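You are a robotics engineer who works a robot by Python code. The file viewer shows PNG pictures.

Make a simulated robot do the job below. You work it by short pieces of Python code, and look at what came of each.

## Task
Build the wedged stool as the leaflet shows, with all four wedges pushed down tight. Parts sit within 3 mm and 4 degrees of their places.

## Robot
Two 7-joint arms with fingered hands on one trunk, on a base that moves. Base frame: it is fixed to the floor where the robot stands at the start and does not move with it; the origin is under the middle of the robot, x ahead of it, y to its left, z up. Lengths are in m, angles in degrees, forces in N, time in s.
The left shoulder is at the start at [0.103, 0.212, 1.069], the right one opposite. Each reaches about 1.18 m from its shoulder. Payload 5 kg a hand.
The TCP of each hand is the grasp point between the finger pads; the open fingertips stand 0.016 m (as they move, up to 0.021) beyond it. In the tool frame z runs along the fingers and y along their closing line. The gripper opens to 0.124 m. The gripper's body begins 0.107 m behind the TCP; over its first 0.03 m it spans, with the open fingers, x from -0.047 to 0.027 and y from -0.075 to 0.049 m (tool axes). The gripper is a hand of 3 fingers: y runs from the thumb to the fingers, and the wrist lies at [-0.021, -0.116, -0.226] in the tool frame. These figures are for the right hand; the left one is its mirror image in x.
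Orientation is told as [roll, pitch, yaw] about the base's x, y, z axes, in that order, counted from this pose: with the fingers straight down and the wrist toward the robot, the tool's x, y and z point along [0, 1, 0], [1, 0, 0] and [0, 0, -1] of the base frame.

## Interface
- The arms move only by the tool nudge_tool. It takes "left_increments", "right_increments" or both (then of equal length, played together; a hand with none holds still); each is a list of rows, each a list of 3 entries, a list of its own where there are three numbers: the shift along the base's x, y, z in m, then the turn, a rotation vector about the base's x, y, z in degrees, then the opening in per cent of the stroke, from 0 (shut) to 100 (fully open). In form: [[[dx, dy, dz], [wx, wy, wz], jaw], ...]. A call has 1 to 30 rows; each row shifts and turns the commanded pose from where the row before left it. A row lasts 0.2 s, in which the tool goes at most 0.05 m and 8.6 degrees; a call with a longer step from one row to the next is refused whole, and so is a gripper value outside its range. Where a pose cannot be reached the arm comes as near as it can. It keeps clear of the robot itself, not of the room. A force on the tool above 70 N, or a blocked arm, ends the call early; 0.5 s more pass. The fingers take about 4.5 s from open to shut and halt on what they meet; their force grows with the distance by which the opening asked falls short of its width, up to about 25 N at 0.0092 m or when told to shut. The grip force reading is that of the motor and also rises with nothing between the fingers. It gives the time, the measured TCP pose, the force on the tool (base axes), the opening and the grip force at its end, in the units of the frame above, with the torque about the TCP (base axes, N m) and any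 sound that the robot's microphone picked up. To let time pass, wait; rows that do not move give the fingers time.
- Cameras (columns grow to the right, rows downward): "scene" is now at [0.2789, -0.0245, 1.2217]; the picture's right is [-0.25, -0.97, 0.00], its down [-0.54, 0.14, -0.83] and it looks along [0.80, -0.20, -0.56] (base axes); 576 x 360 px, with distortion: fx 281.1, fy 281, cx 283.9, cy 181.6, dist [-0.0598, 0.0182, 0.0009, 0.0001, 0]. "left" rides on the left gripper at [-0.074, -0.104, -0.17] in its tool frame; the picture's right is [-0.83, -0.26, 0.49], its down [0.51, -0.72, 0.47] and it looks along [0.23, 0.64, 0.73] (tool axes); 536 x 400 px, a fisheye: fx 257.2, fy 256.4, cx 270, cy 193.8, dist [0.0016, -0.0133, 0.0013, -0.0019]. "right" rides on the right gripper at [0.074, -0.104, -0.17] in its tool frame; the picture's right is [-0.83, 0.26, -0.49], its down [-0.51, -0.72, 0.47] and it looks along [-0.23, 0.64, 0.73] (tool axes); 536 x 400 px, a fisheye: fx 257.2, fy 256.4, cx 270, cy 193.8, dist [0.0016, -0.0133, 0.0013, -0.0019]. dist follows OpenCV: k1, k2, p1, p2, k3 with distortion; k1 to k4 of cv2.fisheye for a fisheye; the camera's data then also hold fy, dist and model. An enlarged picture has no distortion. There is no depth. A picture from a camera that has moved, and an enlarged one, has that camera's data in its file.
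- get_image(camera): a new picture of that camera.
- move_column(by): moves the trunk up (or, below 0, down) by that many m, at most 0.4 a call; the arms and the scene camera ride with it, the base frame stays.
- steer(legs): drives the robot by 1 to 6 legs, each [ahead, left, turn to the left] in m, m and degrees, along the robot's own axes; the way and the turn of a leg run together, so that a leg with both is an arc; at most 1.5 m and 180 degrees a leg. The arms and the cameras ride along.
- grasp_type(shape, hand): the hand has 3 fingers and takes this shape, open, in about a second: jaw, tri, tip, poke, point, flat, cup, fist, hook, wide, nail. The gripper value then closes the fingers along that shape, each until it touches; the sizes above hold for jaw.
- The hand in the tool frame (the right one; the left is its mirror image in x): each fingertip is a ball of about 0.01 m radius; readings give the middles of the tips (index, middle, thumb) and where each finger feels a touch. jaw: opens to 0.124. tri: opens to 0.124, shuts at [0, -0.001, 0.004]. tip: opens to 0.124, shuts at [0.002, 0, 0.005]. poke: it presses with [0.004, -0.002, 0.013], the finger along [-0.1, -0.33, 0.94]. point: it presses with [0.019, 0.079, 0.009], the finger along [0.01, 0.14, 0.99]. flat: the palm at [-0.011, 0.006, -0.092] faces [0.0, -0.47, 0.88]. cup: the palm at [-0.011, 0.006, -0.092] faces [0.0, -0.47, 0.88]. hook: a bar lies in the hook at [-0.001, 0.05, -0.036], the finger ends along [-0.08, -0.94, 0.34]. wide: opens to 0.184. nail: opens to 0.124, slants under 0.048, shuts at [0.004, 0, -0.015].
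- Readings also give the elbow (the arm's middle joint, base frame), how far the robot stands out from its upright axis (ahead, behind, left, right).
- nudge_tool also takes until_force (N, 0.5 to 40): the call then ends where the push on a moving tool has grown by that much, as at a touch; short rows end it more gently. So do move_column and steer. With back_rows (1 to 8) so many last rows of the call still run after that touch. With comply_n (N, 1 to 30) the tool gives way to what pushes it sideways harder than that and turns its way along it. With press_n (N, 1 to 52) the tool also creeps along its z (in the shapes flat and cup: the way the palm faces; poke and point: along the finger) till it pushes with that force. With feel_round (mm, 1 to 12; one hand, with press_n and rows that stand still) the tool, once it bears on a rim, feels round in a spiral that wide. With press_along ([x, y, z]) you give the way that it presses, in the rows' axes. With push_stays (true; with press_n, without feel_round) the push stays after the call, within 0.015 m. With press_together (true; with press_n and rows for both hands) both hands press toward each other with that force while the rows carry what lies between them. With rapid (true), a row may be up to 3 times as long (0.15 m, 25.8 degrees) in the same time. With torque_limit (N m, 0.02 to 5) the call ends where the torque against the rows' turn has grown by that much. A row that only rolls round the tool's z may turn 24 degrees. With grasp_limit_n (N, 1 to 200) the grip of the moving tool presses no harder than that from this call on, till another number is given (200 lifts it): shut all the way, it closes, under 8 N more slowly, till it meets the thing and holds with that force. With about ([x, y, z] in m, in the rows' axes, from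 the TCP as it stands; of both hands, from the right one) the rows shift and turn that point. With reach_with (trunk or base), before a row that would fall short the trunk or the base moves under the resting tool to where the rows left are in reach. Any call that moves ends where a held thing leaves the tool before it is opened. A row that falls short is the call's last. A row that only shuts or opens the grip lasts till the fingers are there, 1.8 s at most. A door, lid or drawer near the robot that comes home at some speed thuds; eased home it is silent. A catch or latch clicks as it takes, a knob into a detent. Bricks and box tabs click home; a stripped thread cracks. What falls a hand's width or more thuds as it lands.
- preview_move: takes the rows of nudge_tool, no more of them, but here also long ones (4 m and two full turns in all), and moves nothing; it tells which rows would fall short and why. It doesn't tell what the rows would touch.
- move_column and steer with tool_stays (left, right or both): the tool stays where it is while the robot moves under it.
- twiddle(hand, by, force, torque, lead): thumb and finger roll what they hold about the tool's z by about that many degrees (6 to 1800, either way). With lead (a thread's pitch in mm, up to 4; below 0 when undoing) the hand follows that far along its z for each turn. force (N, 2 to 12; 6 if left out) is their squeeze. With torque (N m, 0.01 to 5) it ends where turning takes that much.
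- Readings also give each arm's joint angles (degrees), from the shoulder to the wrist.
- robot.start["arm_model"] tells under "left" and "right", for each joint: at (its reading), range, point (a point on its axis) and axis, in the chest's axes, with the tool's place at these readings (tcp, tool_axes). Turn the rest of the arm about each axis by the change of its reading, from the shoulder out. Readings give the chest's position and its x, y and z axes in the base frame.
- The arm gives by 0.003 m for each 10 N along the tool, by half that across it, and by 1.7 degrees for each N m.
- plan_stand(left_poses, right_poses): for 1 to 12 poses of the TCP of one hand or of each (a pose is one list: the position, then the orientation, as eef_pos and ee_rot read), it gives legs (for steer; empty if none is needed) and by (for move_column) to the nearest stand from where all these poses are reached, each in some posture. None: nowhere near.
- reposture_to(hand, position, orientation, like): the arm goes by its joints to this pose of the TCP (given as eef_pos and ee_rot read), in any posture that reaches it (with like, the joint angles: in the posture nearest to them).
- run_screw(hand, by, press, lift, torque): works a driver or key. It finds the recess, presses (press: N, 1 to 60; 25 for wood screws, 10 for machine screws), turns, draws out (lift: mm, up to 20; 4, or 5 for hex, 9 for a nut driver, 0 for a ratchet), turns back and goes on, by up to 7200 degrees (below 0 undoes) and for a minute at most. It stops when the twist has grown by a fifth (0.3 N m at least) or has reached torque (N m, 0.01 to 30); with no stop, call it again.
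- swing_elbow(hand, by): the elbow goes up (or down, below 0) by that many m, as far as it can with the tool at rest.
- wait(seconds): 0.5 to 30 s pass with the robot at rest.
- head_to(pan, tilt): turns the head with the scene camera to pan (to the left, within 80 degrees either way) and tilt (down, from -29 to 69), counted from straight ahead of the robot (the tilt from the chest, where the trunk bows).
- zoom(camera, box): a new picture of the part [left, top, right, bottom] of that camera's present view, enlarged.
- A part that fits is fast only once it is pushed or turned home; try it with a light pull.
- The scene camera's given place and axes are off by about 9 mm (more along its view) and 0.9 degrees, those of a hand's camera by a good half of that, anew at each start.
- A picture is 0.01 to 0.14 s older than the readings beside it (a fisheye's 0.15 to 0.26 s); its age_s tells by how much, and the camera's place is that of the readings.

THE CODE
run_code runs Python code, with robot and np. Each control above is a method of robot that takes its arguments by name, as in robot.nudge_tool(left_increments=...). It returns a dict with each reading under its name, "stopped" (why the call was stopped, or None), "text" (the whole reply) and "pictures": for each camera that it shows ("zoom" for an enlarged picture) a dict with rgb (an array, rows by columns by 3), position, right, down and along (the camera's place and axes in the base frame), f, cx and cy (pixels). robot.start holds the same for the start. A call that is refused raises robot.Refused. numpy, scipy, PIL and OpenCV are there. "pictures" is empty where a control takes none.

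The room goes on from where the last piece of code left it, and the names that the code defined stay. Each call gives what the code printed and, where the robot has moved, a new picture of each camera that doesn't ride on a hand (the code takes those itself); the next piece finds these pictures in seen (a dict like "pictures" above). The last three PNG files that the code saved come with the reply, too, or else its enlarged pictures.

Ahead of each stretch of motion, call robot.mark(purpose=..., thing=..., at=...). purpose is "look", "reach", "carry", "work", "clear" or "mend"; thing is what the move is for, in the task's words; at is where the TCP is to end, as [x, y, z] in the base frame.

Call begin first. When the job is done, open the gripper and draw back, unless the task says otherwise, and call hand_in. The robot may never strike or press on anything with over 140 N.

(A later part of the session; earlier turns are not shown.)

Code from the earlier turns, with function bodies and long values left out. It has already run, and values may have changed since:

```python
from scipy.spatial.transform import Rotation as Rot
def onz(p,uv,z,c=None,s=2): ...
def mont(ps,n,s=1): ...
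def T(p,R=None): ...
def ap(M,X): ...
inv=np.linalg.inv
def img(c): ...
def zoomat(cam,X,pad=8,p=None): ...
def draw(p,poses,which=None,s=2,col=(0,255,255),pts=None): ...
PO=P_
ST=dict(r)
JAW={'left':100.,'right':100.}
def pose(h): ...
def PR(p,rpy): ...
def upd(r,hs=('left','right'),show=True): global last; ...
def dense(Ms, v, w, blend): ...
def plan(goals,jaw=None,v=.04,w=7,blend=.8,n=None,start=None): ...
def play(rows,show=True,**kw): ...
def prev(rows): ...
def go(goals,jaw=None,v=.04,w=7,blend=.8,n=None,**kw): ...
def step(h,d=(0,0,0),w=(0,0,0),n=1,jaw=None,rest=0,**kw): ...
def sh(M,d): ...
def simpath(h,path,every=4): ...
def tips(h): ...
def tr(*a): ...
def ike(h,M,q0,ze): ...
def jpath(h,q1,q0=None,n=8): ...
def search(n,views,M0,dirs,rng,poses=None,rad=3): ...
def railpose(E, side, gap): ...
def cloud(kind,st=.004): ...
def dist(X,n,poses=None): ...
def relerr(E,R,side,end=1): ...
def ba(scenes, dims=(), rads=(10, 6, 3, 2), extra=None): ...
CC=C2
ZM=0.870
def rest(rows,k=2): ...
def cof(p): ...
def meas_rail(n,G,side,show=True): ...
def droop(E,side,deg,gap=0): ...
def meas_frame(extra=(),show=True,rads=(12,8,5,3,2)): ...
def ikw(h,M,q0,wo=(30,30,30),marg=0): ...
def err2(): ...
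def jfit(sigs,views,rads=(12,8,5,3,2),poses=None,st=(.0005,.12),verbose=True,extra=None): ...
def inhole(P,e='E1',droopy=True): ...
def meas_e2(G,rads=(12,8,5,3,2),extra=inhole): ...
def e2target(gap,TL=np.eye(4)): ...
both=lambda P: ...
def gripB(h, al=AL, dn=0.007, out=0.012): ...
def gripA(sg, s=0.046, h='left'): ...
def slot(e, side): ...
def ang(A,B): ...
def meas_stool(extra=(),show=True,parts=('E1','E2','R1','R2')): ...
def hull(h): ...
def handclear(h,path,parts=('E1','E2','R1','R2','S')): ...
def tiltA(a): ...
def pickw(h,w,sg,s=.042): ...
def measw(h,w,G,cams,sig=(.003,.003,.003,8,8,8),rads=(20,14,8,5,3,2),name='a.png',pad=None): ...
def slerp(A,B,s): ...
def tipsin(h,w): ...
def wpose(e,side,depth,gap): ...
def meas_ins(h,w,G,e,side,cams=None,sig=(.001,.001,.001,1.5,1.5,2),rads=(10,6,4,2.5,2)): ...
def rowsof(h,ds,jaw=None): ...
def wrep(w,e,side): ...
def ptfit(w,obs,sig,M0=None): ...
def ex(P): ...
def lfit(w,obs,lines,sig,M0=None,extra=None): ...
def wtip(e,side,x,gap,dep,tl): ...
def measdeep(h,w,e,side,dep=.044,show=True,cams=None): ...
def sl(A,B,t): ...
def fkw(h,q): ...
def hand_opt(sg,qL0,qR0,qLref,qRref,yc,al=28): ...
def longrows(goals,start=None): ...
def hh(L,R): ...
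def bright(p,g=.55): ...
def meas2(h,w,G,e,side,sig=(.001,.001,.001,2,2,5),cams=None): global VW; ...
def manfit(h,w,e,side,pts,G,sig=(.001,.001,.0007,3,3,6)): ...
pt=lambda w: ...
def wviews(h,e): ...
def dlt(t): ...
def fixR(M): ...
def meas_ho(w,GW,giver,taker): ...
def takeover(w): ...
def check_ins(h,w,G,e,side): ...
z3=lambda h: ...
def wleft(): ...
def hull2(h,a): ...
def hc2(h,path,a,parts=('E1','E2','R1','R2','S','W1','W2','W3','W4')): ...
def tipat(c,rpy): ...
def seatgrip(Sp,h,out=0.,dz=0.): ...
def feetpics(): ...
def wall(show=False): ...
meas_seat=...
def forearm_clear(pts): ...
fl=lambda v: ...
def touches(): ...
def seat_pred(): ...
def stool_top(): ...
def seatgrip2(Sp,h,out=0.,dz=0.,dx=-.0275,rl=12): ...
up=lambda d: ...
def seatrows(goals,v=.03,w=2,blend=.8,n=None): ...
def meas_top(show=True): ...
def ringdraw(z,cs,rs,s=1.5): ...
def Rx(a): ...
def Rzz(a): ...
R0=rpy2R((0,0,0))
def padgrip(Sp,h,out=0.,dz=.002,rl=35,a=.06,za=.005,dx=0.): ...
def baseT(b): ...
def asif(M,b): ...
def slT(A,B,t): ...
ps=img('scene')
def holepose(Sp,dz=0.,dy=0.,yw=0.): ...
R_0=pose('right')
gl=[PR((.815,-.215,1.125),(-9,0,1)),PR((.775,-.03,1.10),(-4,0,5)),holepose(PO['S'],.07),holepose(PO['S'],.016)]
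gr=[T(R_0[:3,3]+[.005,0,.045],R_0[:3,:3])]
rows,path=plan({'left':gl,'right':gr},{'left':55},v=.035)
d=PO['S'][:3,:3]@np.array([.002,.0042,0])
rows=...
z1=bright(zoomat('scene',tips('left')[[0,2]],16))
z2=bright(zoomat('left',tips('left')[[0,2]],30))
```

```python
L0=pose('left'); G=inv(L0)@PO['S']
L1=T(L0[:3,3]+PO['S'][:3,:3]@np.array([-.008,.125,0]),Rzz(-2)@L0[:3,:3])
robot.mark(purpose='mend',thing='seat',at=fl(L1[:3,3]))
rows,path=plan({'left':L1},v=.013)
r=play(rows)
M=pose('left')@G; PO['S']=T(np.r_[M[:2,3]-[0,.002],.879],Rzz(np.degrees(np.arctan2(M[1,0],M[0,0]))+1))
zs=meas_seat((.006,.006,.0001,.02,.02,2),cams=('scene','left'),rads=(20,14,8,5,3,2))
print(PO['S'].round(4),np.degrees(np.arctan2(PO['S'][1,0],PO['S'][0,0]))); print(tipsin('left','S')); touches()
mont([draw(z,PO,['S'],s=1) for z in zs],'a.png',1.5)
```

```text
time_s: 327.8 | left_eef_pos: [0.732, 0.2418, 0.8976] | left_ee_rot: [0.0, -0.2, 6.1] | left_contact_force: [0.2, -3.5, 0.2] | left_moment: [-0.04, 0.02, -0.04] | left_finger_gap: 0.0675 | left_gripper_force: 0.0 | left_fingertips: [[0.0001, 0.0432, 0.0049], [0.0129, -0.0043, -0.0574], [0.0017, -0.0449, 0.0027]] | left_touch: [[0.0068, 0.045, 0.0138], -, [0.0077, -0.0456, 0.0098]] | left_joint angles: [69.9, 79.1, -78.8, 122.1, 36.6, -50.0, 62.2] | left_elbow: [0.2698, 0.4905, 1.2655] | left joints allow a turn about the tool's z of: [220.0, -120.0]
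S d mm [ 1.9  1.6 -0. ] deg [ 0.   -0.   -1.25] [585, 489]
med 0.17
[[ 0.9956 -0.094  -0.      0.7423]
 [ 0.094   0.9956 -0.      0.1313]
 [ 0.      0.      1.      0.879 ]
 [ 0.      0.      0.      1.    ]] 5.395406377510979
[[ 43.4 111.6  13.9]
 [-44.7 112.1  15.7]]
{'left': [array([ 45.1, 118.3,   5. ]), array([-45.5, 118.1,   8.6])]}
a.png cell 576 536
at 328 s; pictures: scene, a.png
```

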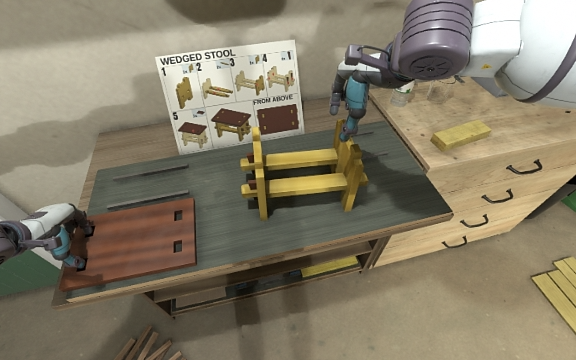

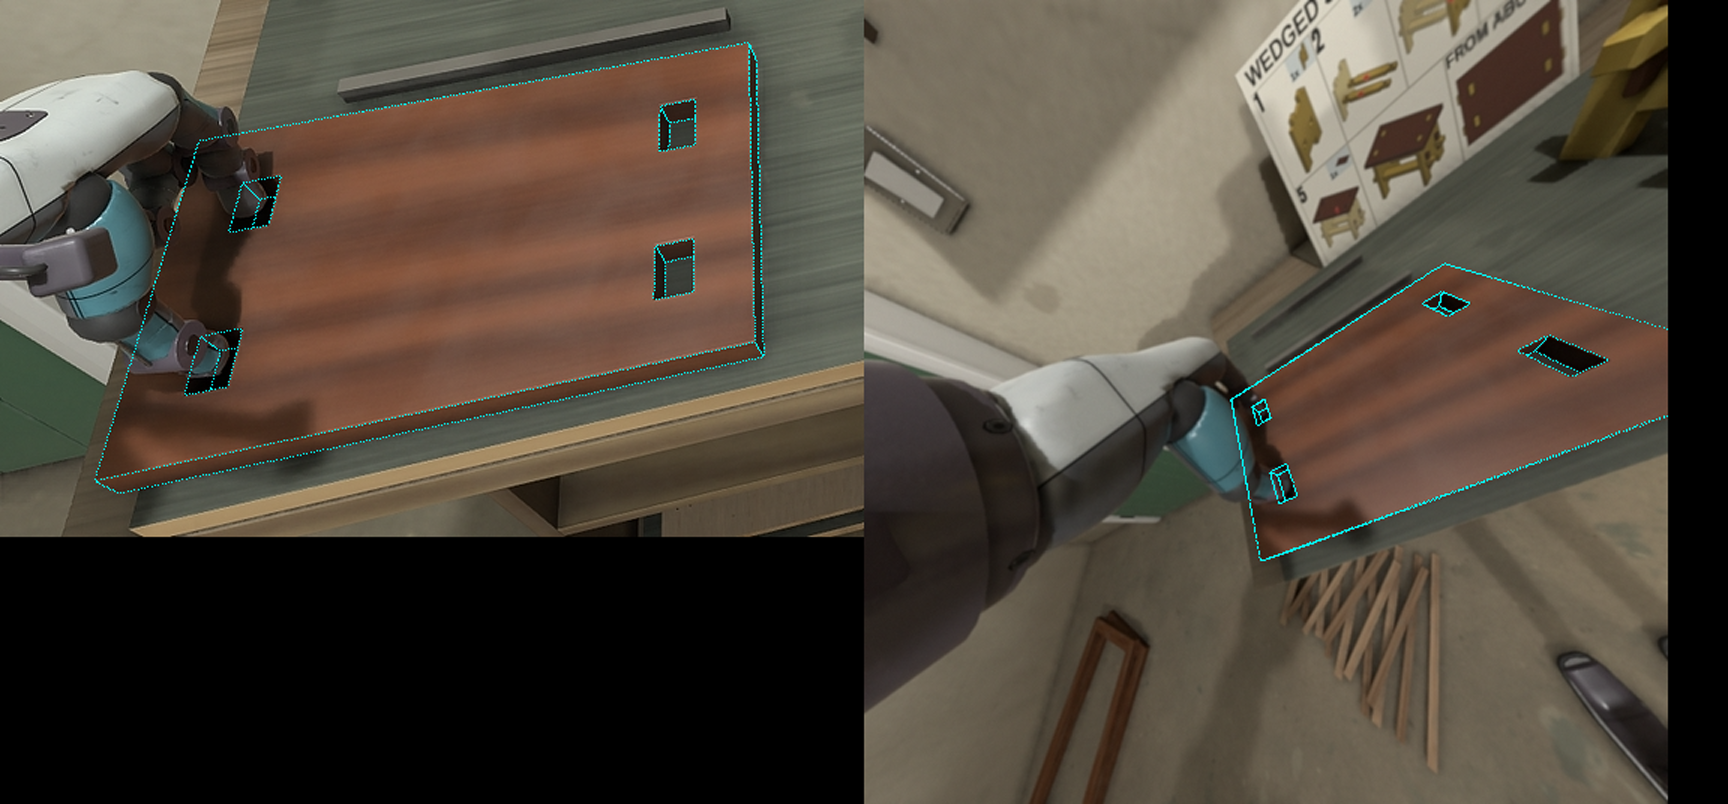

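```python
L0=pose('left'); R_0=pose('right')
PL=padgrip(PO['S'],'left',.015,.05,35,.0715); PRr=padgrip(PO['S'],'right',.03,.20,35,.0715)
gl=[T(L0[:3,3]+[0,-.003,.035],L0[:3,:3]),PL]
gr=[PRr]
rows,path=plan({'left':gl,'right':gr},{'left':lambda s:58 if s<.2 else 100,'right':100},v=.035,w=7.5)
print(len(rows['left'])); prev(rows)
print(PL[:3,3],PRr[:3,3])
print(hc2('left',path['left'],.06)); print(hc2('right',path['right'],.0715))
print([hh(a,b) for a,b in zip(path['left'],path['right'])])
simpath('left',path['left']); simpath('right',path['right'])
```

```text
16
preview: every row is in reach
left fingertips at the last pose, as now bent (base frame): [[0.732, 0.285, 0.945], [0.719, 0.281, 1.022], [0.738, 0.214, 0.997]]
right fingertips at the last pose, as now bent (base frame): [[0.764, -0.033, 1.096], [0.75, -0.033, 1.173], [0.757, 0.034, 1.146]]
[0.7346 0.2499 0.9741] [ 0.7583 -0.0015  1.1241]
[-0.003  0.008  0.028  0.033  0.034  0.034  0.034  0.035  0.035  0.035  0.036  0.037  0.039  0.04   0.041  0.042  0.042]
[0.063 0.066 0.072 0.084 0.099 0.089 0.074 0.059 0.043 0.03  0.025 0.032 0.048 0.062 0.077 0.089 0.096]
[0.5, 0.486, 0.459, 0.426, 0.397, 0.371, 0.348, 0.323, 0.301, 0.282, 0.266, 0.252, 0.241, 0.231, 0.213, 0.202, 0.196]
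0 [ 70.  79. -79. 122.  36. -50.  62.] 0.0 elbow [0.27 0.49 1.26] wrist [0.61 0.25 1.12]
4 [ 73.  79. -76. 124.  44. -61.  71.] 0.0 elbow [0.27 0.49 1.27] wrist [0.63 0.24 1.17]
8 [ 75.  76. -73. 121.  55. -74.  91.] 0.0 elbow [0.3  0.49 1.27] wrist [0.66 0.24 1.2 ]
12 [ 76.  74. -70. 116.  68. -83. 111.] 0.0 elbow [0.31 0.48 1.26] wrist [0.69 0.26 1.22]
16 [ 76.  74. -69. 113.  78. -87. 127.] 0.0 elbow [0.32 0.48 1.26] wrist [0.71 0.28 1.23]
0 [ 121.   71. -106.  132. -121.   64. -100.] 0.0 elbow [ 0.49 -0.82  1.37] wrist [ 0.7  -0.43  1.34]
4 [ 121.   58. -104.  131. -117.   77.  -74.] 0.0 elbow [ 0.58 -0.76  1.39] wrist [ 0.7  -0.33  1.35]
8 [ 119.   42. -100.  125. -104.   87.  -45.] 0.0 elbow [ 0.66 -0.65  1.41] wrist [ 0.71 -0.22  1.36]
12 [116.  28. -96. 115. -91.  90. -19.] 0.0 elbow [ 0.71 -0.55  1.41] wrist [ 0.73 -0.11  1.37]
16 [114.  20. -93. 107. -83.  89.  -2.] 0.0 elbow [ 0.73 -0.48  1.39] wrist [ 0.74 -0.04  1.38]
at 328 s; pictures: scene
```

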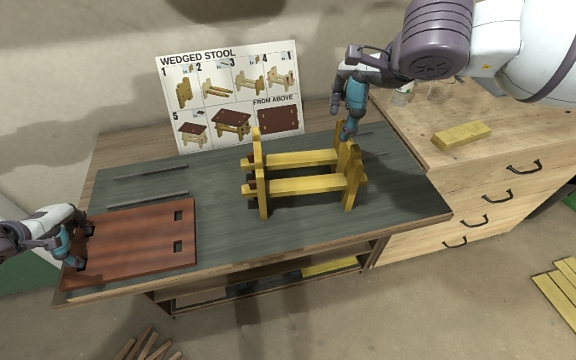

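```python
PRr=padgrip(PO['S'],'right',.03,.21,35,.0715)
mid=slT(R_0,PRr,.5); mid[2,3]+=.018
rows,path=plan({'left':gl,'right':[mid,PRr]},{'left':lambda s:58 if s<.2 else 100,'right':100},v=.035,w=7.5)
print(hc2('right',path['right'],.0715))
robot.mark(purpose='mend',thing='seat',at=fl(PL[:3,3]))
r=play(rows)
if not r['stopped']:
    for h in ('left','right'):
        upd(robot.grasp_type(shape='jaw',hand=h),(h,)); JAW[h]=100
    zs=[bright(zoomat(c,np.r_[tips(h),ap(pose(h),[[0,0,-.1]])],18),.7) for c,h in (('scene','left'),('scene','right'),('right','left'),('left','right'))]
    mont([draw(z,PO,['S'],s=1,pts=np.r_[tips('left'),tips('right')]) for z in zs],'a.png',1.5)
```

```text
[0.063 0.067 0.075 0.088 0.104 0.099 0.084 0.073 0.061 0.051 0.044 0.047 0.059 0.072 0.085 0.096 0.102]
time_s: 331.5 | left_eef_pos: [0.7343, 0.2523, 0.9737] | left_ee_rot: [-0.3, 34.8, 95.5] | left_contact_force: [0.2, -0.3, 0.7] | left_moment: [-0.01, -0.02, 0.01] | left_finger_gap: 0.1167 | left_gripper_force: 0.1 | left_fingertips: [[-0.0007, 0.0701, 0.0033], [0.0129, -0.0043, -0.0574], [0.0002, -0.0724, 0.003]] | left_joint angles: [78.1, 74.0, -71.0, 112.4, 78.1, -86.4, 127.0] | left_elbow: [0.3188, 0.4809, 1.2657] | right_eef_pos: [0.7625, -0.0007, 1.1352] | right_ee_rot: [0.2, 35.2, -84.5] | right_contact_force: [0.1, -0.8, -0.1] | right_moment: [0.02, 0.0, 0.0] | right_finger_gap: 0.1163 | right_gripper_force: 0.1 | right_fingertips: [[-0.0009, 0.0695, 0.0027], [-0.013, -0.0046, -0.0569], [-0.0006, -0.072, 0.0027]] | right_joint angles: [115.4, 19.9, -93.7, 106.8, -82.3, 88.8, -2.7] | right_elbow: [0.729, -0.481, 1.4052] | left joints allow a turn about the tool's z of: [80.0, -60.0] | right joints allow a turn about the tool's z of: [360.0, -260.0]
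time_s: 332.4 | left_eef_pos: [0.7344, 0.2521, 0.9736] | left_ee_rot: [-0.2, 34.8, 95.3] | left_contact_force: [0.4, 0.1, 0.2] | left_moment: [0.0, 0.01, -0.02] | left_finger_gap: 0.1199 | left_gripper_force: 0.0 | left_fingertips: [[-0.007, 0.0709, 0.0039], [0.0166, 0.0655, 0.0059], [0.0002, -0.0724, 0.003]] | left_joint angles: [78.1, 74.0, -71.0, 112.4, 78.1, -86.4, 126.9] | left_elbow: [0.3188, 0.4809, 1.2657]
time_s: 333.4 | right_eef_pos: [0.7625, -0.0011, 1.135] | right_ee_rot: [0.3, 35.3, -84.4] | right_contact_force: [-0.7, -0.4, 0.0] | right_moment: [-0.01, 0.0, 0.01] | right_finger_gap: 0.1209 | right_gripper_force: 0.1 | right_fingertips: [[0.0078, 0.0691, 0.0044], [-0.0165, 0.0657, 0.0063], [-0.0006, -0.072, 0.0027]] | right_joint angles: [115.3, 19.9, -93.7, 106.8, -82.4, 88.7, -2.8] | right_elbow: [0.7292, -0.4815, 1.404]
Traceback (most recent call last):
  File "code193", line 10, in <module>
    zs=[bright(zoomat(c,np.r_[tips(h),ap(pose(h),[[0,0,-.1]])],18),.7) for c,h in (('scene','left'),('scene','right'),('right','left'),('left','right'))]
               ~~~~~~^^^^^^^^^^^^^^^^^^^^^^^^^^^^^^^^^^^^^^^^^^^^^
  File "code17", line 81, in zoomat
    return zoom([max(0,lo[0]),max(0,lo[1]),min(Wd,hi[0]),min(H,hi[1])],cam)
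  File "code17", line 74, in zoom
    p=robot.zoom(camera=cam,box=[int(b) for b in box])['pictures']['zoom']; p['cam']=cam; return p
      ~~~~~~~~~~^^^^^^^^^^^^^^^^^^^^^^^^^^^^^^^^^^^^^^
Refused: 485 is not a number from 0 to 400
at 333 s; pictures: scene, 1410_zoom.png, 1412_zoom.png, 1414_zoom.png
```

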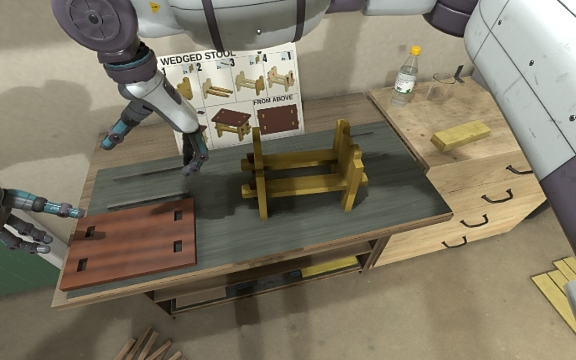

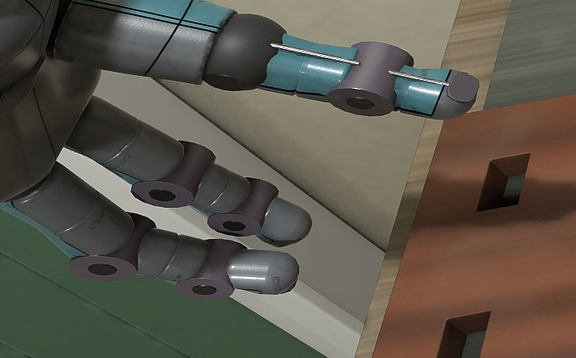

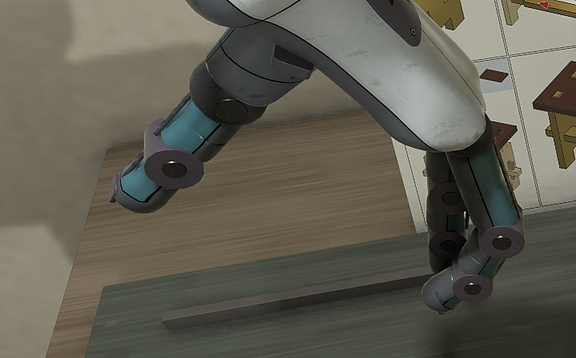

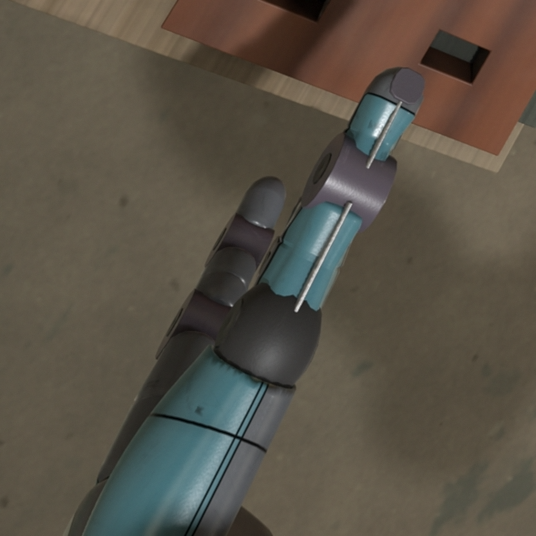

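```python
ps=img('scene'); print(np.round(ps['position'],3),np.round(ps['along'],3))
b0=np.array(ST['robot x, y, heading']); tgt=ap(PO['S'],[-.71,0,0]); dl=ap(inv(baseT(b0)),tgt); print(dl)
robot.mark(purpose='mend',thing='seat',at=fl(padgrip(PO['S'],'right',0,.002,35,.0715)[:3,3]))
r=robot.steer(legs=[[float(dl[0]),float(dl[1]),0.]],tool_stays='both'); upd(r); print(ST['robot x, y, heading'],ST['chest position'])
```

```text
[ 0.365 -0.199  1.484] [ 0.638 -0.088 -0.765]
[-0.1329  0.2769  0.879 ]
time_s: 340.4 | left_eef_pos: [0.7359, 0.2523, 0.9714] | left_ee_rot: [-0.2, 34.8, 95.2] | left_contact_force: [-1.3, -0.2, -1.1] | left_moment: [0.01, 0.02, 0.0] | left_finger_gap: 0.1218 | left_gripper_force: 0.0 | left_fingertips: [[-0.0096, 0.0711, 0.0043], [0.0149, 0.0719, 0.0043], [0.0002, -0.0724, 0.003]] | left_joint angles: [85.2, 38.9, -73.8, 96.6, 72.6, -95.9, 143.9] | left_elbow: [0.3946, 0.5917, 1.2009] | right_eef_pos: [0.763, -0.0008, 1.1349] | right_ee_rot: [0.2, 35.3, -84.6] | right_contact_force: [-0.9, 0.1, -0.2] | right_moment: [0.03, -0.01, -0.02] | right_finger_gap: 0.1227 | right_gripper_force: 0.1 | right_fingertips: [[0.0085, 0.0698, 0.0037], [-0.0149, 0.0723, 0.0048], [-0.0006, -0.072, 0.0027]] | right_joint angles: [115.1, 43.9, -95.7, 98.5, -84.9, 90.7, -35.0] | right_elbow: [0.4948, -0.4056, 1.387]
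[0.0344, 0.0701, 5.9] [0.057, 0.0678, 1.34]
at 340 s; pictures: scene
```

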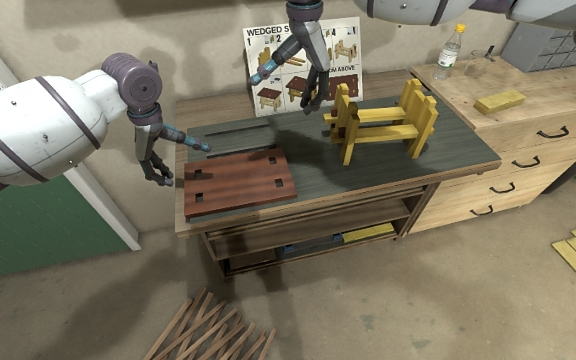

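```python
zs=meas_seat((.004,.004,.0001,.02,.02,1),cams=('scene','left','right'))
print(PO['S'].round(4),np.degrees(np.arctan2(PO['S'][1,0],PO['S'][0,0])))
def padgrip(Sp,h,out=0.,dz=.002,rl=35,dx=0.):
    s=1 if h=='left' else -1
    R=Sp[:3,:3]@Rx(-s*rl)@Rzz(s*90)@R0
    return T(ap(Sp,[dx,s*(.15+.0095+out),dz])-R@np.array([s*.003,.0713,.0043]),R)
def fin(h): return (ap(inv(PO['S']),tips(h)[:2])*1000).round(1)
rows,path=plan({'left':[padgrip(PO['S'],'left',.009,.007,33)],'right':[padgrip(PO['S'],'right',.014,.06,33),padgrip(PO['S'],'right',.009,.007,33)]},v=.03)
print(len(rows['left'])); t=prev(rows); c=hc2('right',path['right'],.0715,('E1','R1','R2','W1','W2','W3','W4')); print(c); print([hh(a,b) for a,b in zip(path['left'],path['right'])])
if 'every row' in t and c.min()>.03:
    robot.mark(purpose='mend',thing='seat',at=fl(padgrip(PO['S'],'right',0,.002,33)[:3,3]))
    r=play(rest(rows,2))
    zs=meas_seat((.002,.002,.0001,.02,.02,.5))
    print(fin('left'),fin('right'))
    def grippics(name='a.png'):
        zs=[bright(zoomat(c,tips(h)[:2],12 if c=='scene' else 25)) for c,h in (('scene','left'),('scene','right'),('left','left'),('right','right'))]
        mont([draw(z,PO,['S'],s=1,pts=np.r_[tips('left')[:2],tips('right')[:2]]) for z in zs],name,1.4)
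    grippics()
```

```text
S d mm [ 0.3  0.4 -0. ] deg [-0.    0.    0.03] [616, 406, 481]
med 0.16
[[ 0.9955 -0.0945  0.      0.7426]
 [ 0.0945  0.9955 -0.      0.1318]
 [ 0.      0.      1.      0.879 ]
 [ 0.      0.      0.      1.    ]] 5.422199994841006
9
preview: every row is in reach
left fingertips at the last pose, as now bent (base frame): [[0.739, 0.301, 0.888], [0.715, 0.299, 0.887], [0.741, 0.182, 0.968]]
right fingertips at the last pose, as now bent (base frame): [[0.77, -0.035, 0.887], [0.746, -0.038, 0.885], [0.75, 0.082, 0.966]]
[0.102 0.097 0.09  0.085 0.083 0.074 0.062 0.058 0.056 0.055]
[0.195, 0.194, 0.193, 0.194, 0.183, 0.17, 0.158, 0.149, 0.145, 0.144]
time_s: 342.8 | left_eef_pos: [0.7352, 0.2424, 0.9305] | left_ee_rot: [0.1, 33.2, 95.2] | left_contact_force: [-0.6, 0.6, -0.4] | left_mean force: [-0.17, -0.21, -0.34] | left_moment: [0.0, -0.01, -0.02] | left_finger_gap: 0.1218 | left_gripper_force: 0.2 | left_fingertips: [[-0.0096, 0.0711, 0.0043], [0.0149, 0.0719, 0.0043], [0.0002, -0.0724, 0.003]] | left_joint angles: [82.9, 37.1, -75.4, 95.0, 69.4, -94.5, 144.4] | left_elbow: [0.3938, 0.5806, 1.1813] | right_eef_pos: [0.756, 0.022, 0.9268] | right_ee_rot: [-0.2, 32.8, -84.4] | right_contact_force: [-0.2, 0.1, 0.5] | right_mean force: [0.24, -0.11, -0.58] | right_moment: [0.01, -0.01, 0.01] | right_finger_gap: 0.1227 | right_gripper_force: 0.1 | right_fingertips: [[0.0085, 0.0698, 0.0037], [-0.0149, 0.0723, 0.0048], [-0.0006, -0.072, 0.0027]] | right_joint angles: [102.2, 39.1, -103.0, 95.6, -97.0, 78.4, -31.6] | right_elbow: [0.5178, -0.369, 1.2958] | left joints allow a turn about the tool's z of: [110.0, -40.0] | right joints allow a turn about the tool's z of: [360.0, -210.0]
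S d mm [-1.1  0.2 -0. ] deg [-0.    0.   -0.04] [576, 373, 408]
med 0.17
[[ 13.9 167.6   9. ]
 [-10.6 168.4   8.6]] [[  12.8 -167.5    6.9]
 [ -10.6 -169.1    4.7]]
a.png cell 576 536
at 343 s; pictures: scene, a.png
```

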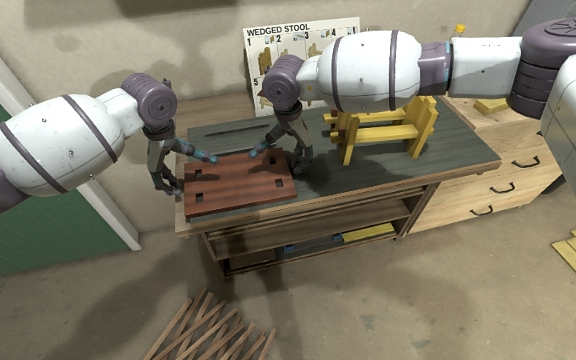

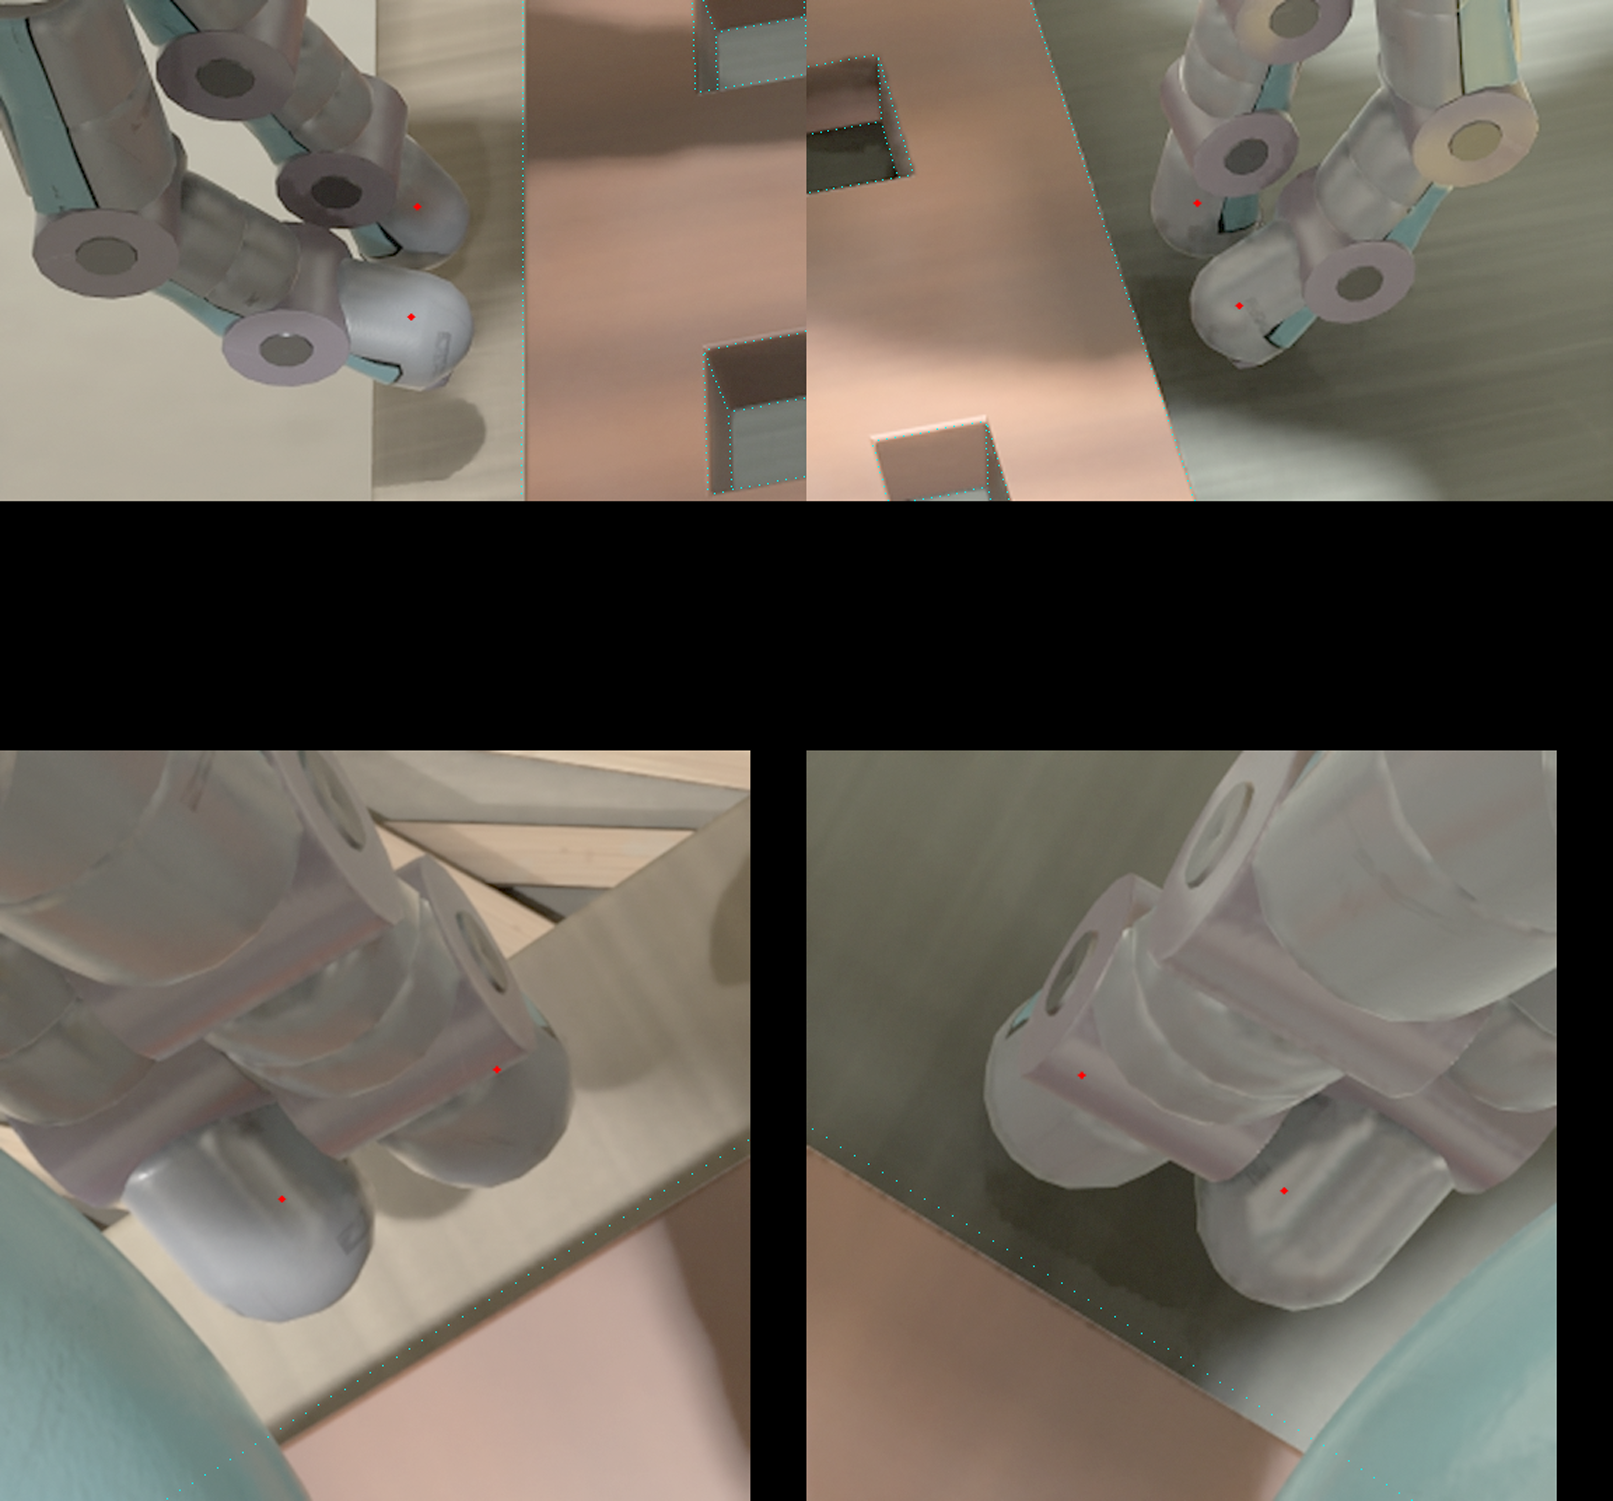

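```python
RS=PO['S'][:3,:3]; J=100.
dl=RS@np.array([-.0016,-.0075,-.0095]); dr=RS@np.array([-.0011,.0075,-.003])
rows={'left':[[fl(dl/3),[0,0,0],J]]*3,'right':[[fl(dr/3),[0,0,0],J]]*3}
r=play(rest(rows,1),grasp_limit_n=200)
print(fin('left'),fin('right')); touches()
if not r['stopped'] and abs(fin('left')[:,2].mean())<3 and fin('right')[:,2].mean()<3.8:
    Z=[[0,0,0],[0,0,0],J]
    r=play({'left':[Z]*8,'right':[Z]*8},press_n=32,press_together=True)
    zs=meas_seat((.002,.003,.001,.3,.3,.7))
    print(fin('left'),fin('right')); touches(); print(PO['S'].round(4))
grippics()
```

```text
time_s: 343.9 | left_eef_pos: [0.735, 0.2346, 0.9217] | left_ee_rot: [0.1, 33.1, 95.2] | left_contact_force: [0.3, 1.1, 0.4] | left_moment: [0.04, -0.01, -0.02] | left_finger_gap: 0.1218 | left_gripper_force: 0.1 | left_fingertips: [[-0.0096, 0.0711, 0.0043], [0.0149, 0.0719, 0.0043], [0.0002, -0.0724, 0.003]] | left_joint angles: [82.3, 36.3, -75.7, 94.7, 68.7, -94.2, 144.9] | left_elbow: [0.3965, 0.5763, 1.1773] | right_eef_pos: [0.7547, 0.0279, 0.9244] | right_ee_rot: [-0.2, 32.8, -84.4] | right_contact_force: [-0.1, 0.2, -0.1] | right_moment: [-0.02, 0.05, -0.02] | right_finger_gap: 0.1227 | right_gripper_force: 0.0 | right_fingertips: [[0.0085, 0.0698, 0.0037], [-0.0149, 0.0723, 0.0048], [-0.0006, -0.072, 0.0027]] | right_joint angles: [102.0, 38.4, -102.9, 95.7, -97.2, 78.4, -30.8] | right_elbow: [0.5216, -0.3667, 1.2964] | left joints allow a turn about the tool's z of: [110.0, -40.0] | right joints allow a turn about the tool's z of: [360.0, -220.0]
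[[ 13.  160.    0.3]
 [-11.5 160.7  -0.1]] [[  12.1 -161.5    4.5]
 [ -11.3 -163.1    2.3]]
{}
time_s: 346.0 | left_eef_pos: [0.7368, 0.221, 0.9209] | left_ee_rot: [0.3, 30.4, 95.8] | left_contact_force: [-3.3, 34.2, -3.1] | left_mean force: [-2.24, 19.3, 0.01] | left_moment: [1.2, 0.07, -0.14] | left_finger_gap: 0.1194 | left_gripper_force: 0.0 | left_fingertips: [[-0.0087, 0.077, 0.0016], [0.0159, 0.0779, 0.0027], [0.0002, -0.0724, 0.003]] | left_touch: [[-0.008, 0.071, 0.0057], [0.016, 0.0723, 0.0076], -] | left_joint angles: [83.0, 33.8, -76.4, 93.7, 67.4, -96.8, 146.7] | left_elbow: [0.4105, 0.5555, 1.1752] | right_eef_pos: [0.7545, 0.0423, 0.924] | right_ee_rot: [-0.3, 30.0, -84.9] | right_contact_force: [2.6, -33.6, -0.4] | right_mean force: [1.66, -18.9, 1.93] | right_moment: [-1.43, -0.03, 0.09] | right_finger_gap: 0.1194 | right_gripper_force: 0.1 | right_fingertips: [[0.009, 0.0781, 0.0009], [-0.0156, 0.078, 0.0029], [-0.0006, -0.072, 0.0027]] | right_touch: [[0.0095, 0.0716, 0.0055], [-0.0158, 0.0724, 0.0071], -] | right_joint angles: [102.4, 35.8, -103.4, 94.8, -97.9, 80.9, -28.4] | right_elbow: [0.53, -0.3448, 1.2994] | left joints allow a turn about the tool's z of: [120.0, -40.0] | right joints allow a turn about the tool's z of: [360.0, -220.0]
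S d mm [ 1.1 -1.2 -0.3] deg [ 0.    0.04 -0.22] [571, 315, 356]
med 0.17
[[ 10.3 156.1   1.9]
 [-14.3 156.1   0.6]] [[  12.8 -156.3    5.5]
 [ -11.8 -155.2    3.9]]
{'left': [array([  9.7, 148.9,   1.4]), array([-14.3, 148.8,  -0.8])], 'right': [array([  13.3, -148.4,    4.8]), array([ -12. , -148.3,    3.1])]}
[[ 0.9959 -0.0901  0.0008  0.7426]
 [ 0.0901  0.9959 -0.      0.1307]
 [-0.0008  0.0001  1.      0.8786]
 [ 0.      0.      0.      1.    ]]
a.png cell 576 536
at 346 s; pictures: scene, a.png
```

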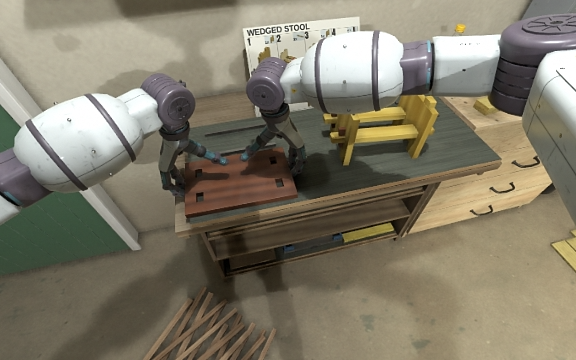

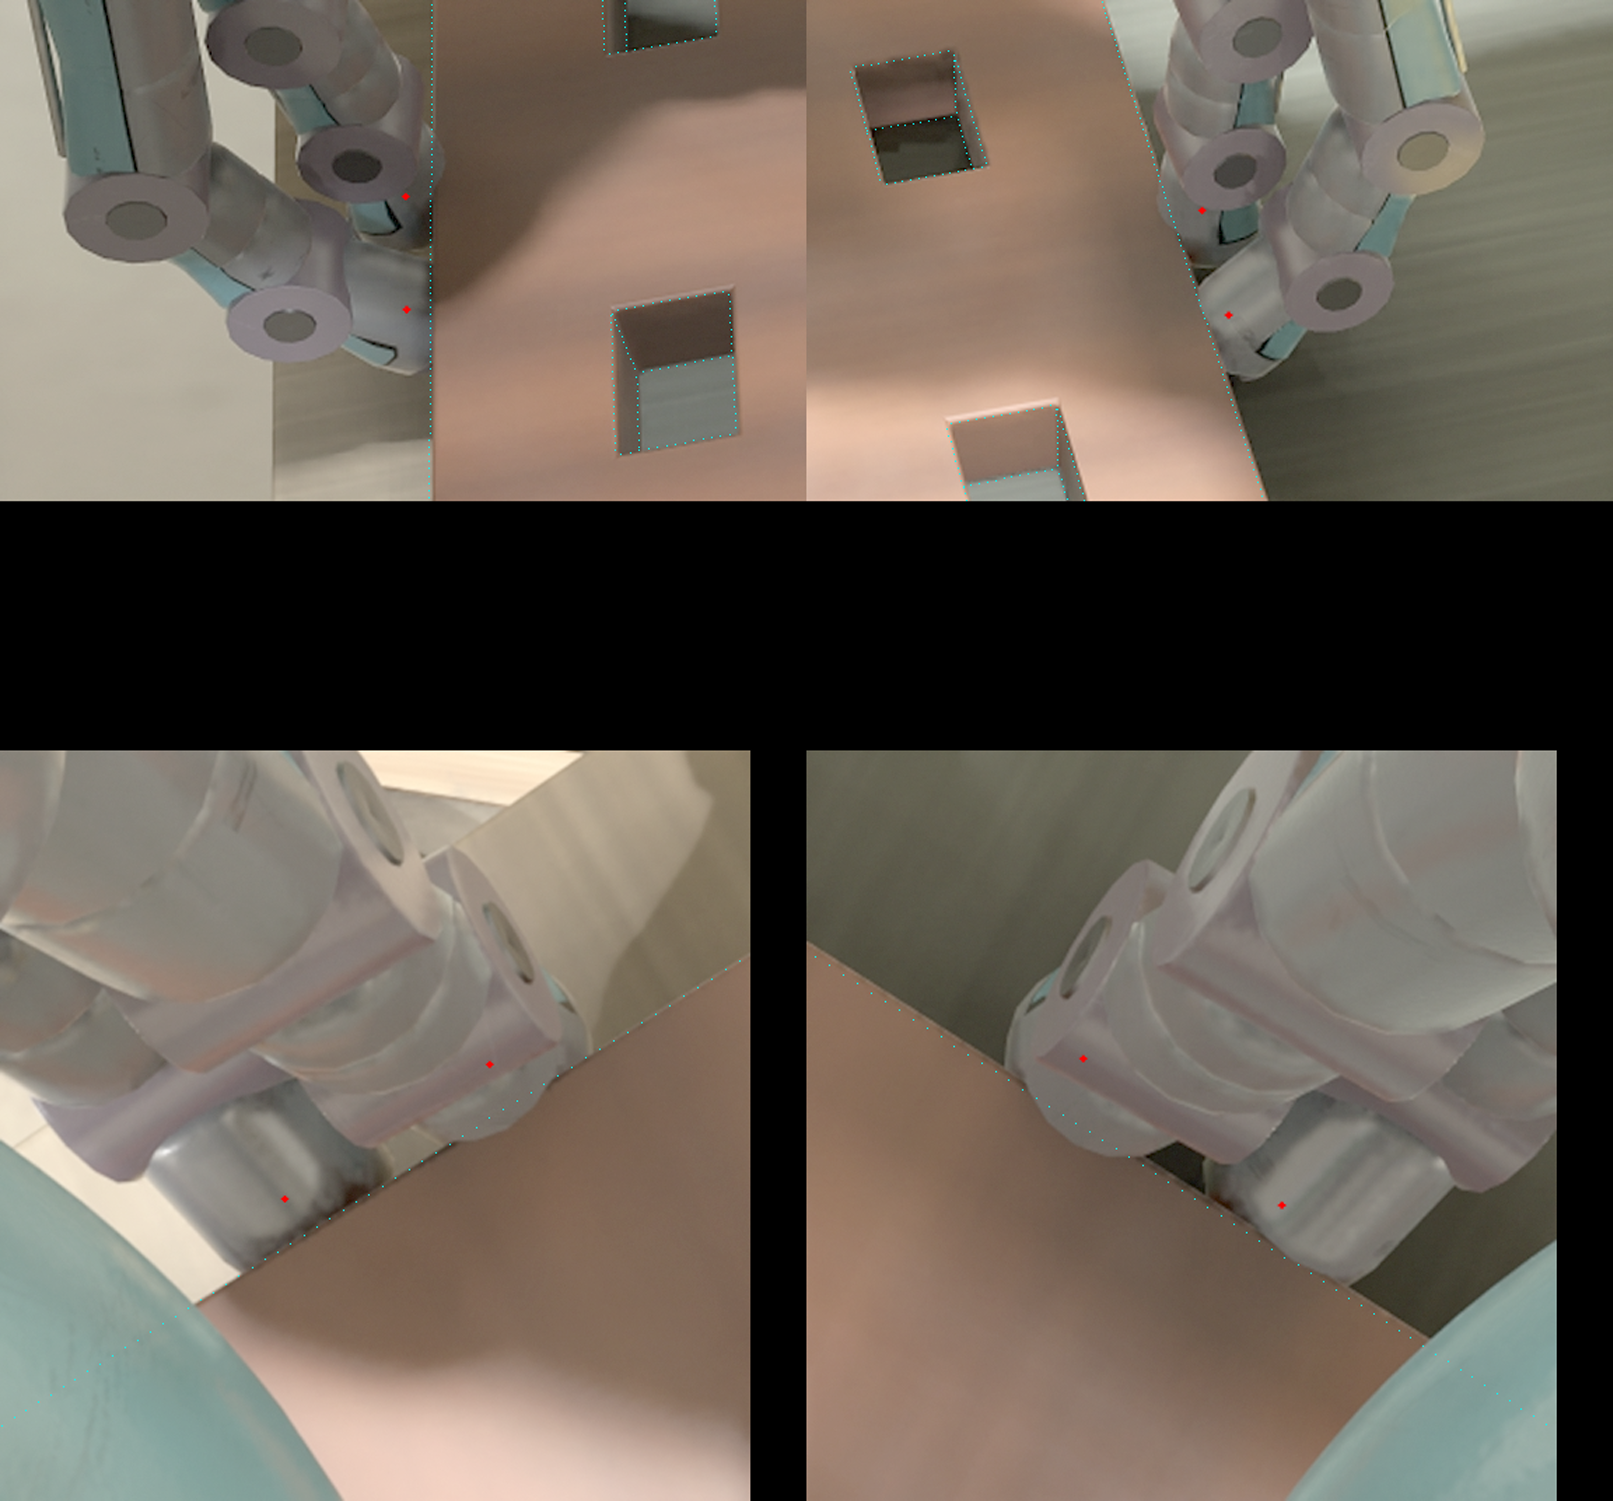

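```python
def rowsab(h,shift,rv,n,c=None,prof=None):
    A=pose(h); c=tips(h)[:2].mean(0) if c is None else c; s=np.linspace(0,1,n+1) if prof is None else prof; P=[]
    for t in s:
        R=Rot.from_rotvec(np.array(rv,float)*t,degrees=True).as_matrix(); P.append(T(c+R@(A[:3,3]-c)+np.array(shift)*t,R@A[:3,:3]))
    return [[fl(B[:3,3]-A_[:3,3]),fl(Rot.from_matrix(B[:3,:3]@A_[:3,:3].T).as_rotvec(degrees=True)),J] for A_,B in zip(P[:-1],P[1:])]
r=play({'left':[Z]*7,'right':rowsab('right',[0,0,-.009],RS@np.array([0,3,0]),5)+[Z]*2},press_n=30,press_together=True)
zs=meas_seat((.002,.003,.001,.3,.3,.7))
print(fin('left'),fin('right')); touches(); print(PO['S'].round(4))
```

```text
time_s: 347.9 | left_eef_pos: [0.7356, 0.2307, 0.9219] | left_ee_rot: [-0.1, 30.5, 95.7] | left_contact_force: [-2.0, 35.2, -2.9] | left_mean force: [-2.76, 33.52, -2.87] | left_moment: [1.2, -0.04, -0.1] | left_finger_gap: 0.117 | left_gripper_force: 0.0 | left_fingertips: [[-0.0083, 0.0684, 0.0047], [0.0154, 0.0692, 0.0046], [0.0002, -0.0724, 0.003]] | left_touch: [[-0.0086, 0.0629, 0.0082], [0.0157, 0.0636, 0.0089], -] | left_joint angles: [82.8, 34.7, -76.2, 94.1, 67.2, -96.6, 146.3] | left_elbow: [0.4089, 0.5668, 1.1791] | right_eef_pos: [0.7579, 0.0318, 0.9175] | right_ee_rot: [-3.7, 29.0, -86.7] | right_contact_force: [3.4, -37.1, 7.8] | right_mean force: [2.83, -36.7, 7.91] | right_moment: [-1.79, -0.21, 0.1] | right_finger_gap: 0.1167 | right_gripper_force: 0.0 | right_fingertips: [[0.0097, 0.066, 0.0041], [-0.016, 0.0666, 0.004], [-0.0006, -0.072, 0.0027]] | right_touch: [[0.0093, 0.0614, 0.0079], [-0.016, 0.0607, 0.0086], -] | right_joint angles: [102.0, 35.2, -103.4, 91.9, -95.8, 82.6, -31.2] | right_elbow: [0.5289, -0.3445, 1.2943] | left joints allow a turn about the tool's z of: [120.0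, -40.0] | right joints allow a turn about the tool's z of: [360.0, -220.0]
S d mm [ 0.3 -0.7  1.3] deg [0.41 0.05 0.31] [528, 349, 349]
med 0.17
[[ 10.5 157.6   2.1]
 [-13.2 158.2   1.7]] [[  12.9 -154.9    2.6]
 [ -12.8 -155.3    3.8]]
{'left': [array([ 10.8, 151.1,   1.9]), array([-13.5, 151.2,   0.9])], 'right': [array([  12.5, -149. ,    1.5]), array([ -12.8, -147.9,    2.6])]}
[[ 0.9954 -0.0955  0.0017  0.7428]
 [ 0.0955  0.9954 -0.0071  0.13  ]
 [-0.001   0.0072  1.      0.8799]
 [ 0.      0.      0.      1.    ]]
at 349 s; pictures: scene, 1462_zoom.png, 1464_zoom.png, 1466_zoom.png
```

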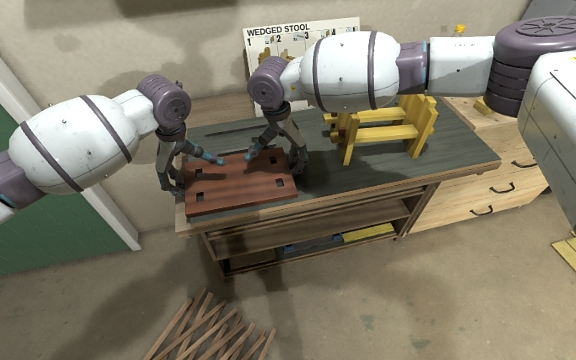

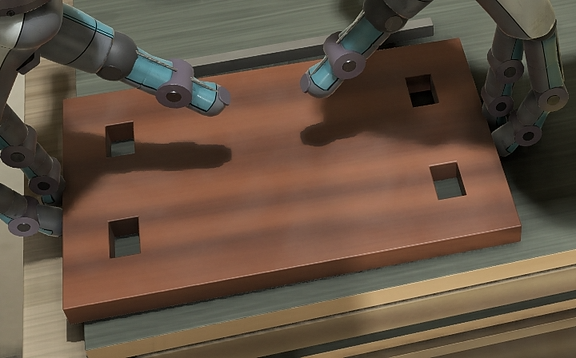

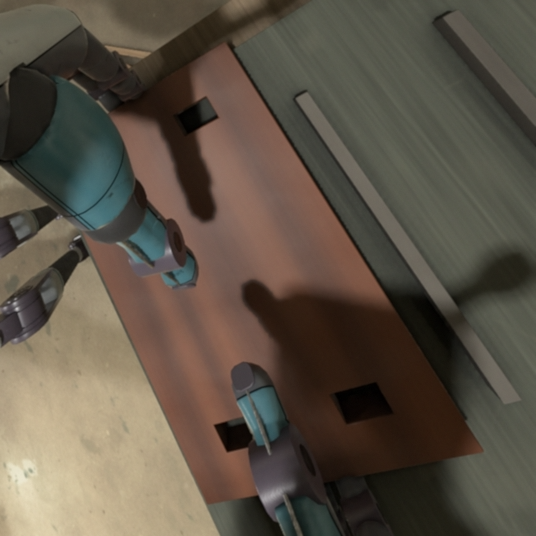

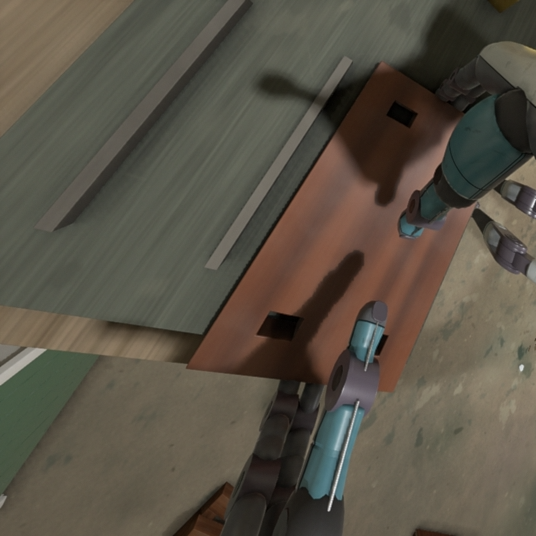

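```python
def brief():
    print(ST['time_s'],*[ (h[0], ST[h+'_contact_force'],(np.array(ST[h+'_fingertips'])[:2,1:]*1000).round(1).tolist(),ST[h+'_eef_pos']) for h in ('left','right')])
for k in range(2):
    upd(robot.wait(seconds=.5),show=False); brief(); touches()
```

```text
350.2 ('l', [-2.8, 29.4, -2.3], [[70.8, 4.0], [70.2, 4.3]], [0.736, 0.2279, 0.9216]) ('r', [3.0, -29.2, 9.9], [[70.7, 3.8], [70.1, 5.0]], [0.7565, 0.0341, 0.92])
{'left': [array([ 11.2, 150. ,   1.2]), array([-13.4, 150.6,  -0.5])], 'right': [array([  10.8, -150.1,    2.6]), array([ -12.4, -151.6,    0.4])]}
350.8 ('l', [-2.9, 29.1, -3.0], [[70.4, 3.3], [70.2, 4.3]], [0.736, 0.2281, 0.9217]) ('r', [3.0, -30.1, 10.7], [[70.7, 3.8], [72.6, 4.9]], [0.7565, 0.0342, 0.9202])
{'left': [array([ 11.3, 150.5,   1.6]), array([-13.3, 150.4,   0.5])], 'right': [array([  10.5, -149.8,    2. ]), array([ -12.3, -150.3,   -0.2])]}
at 351 s; pictures: scene
```

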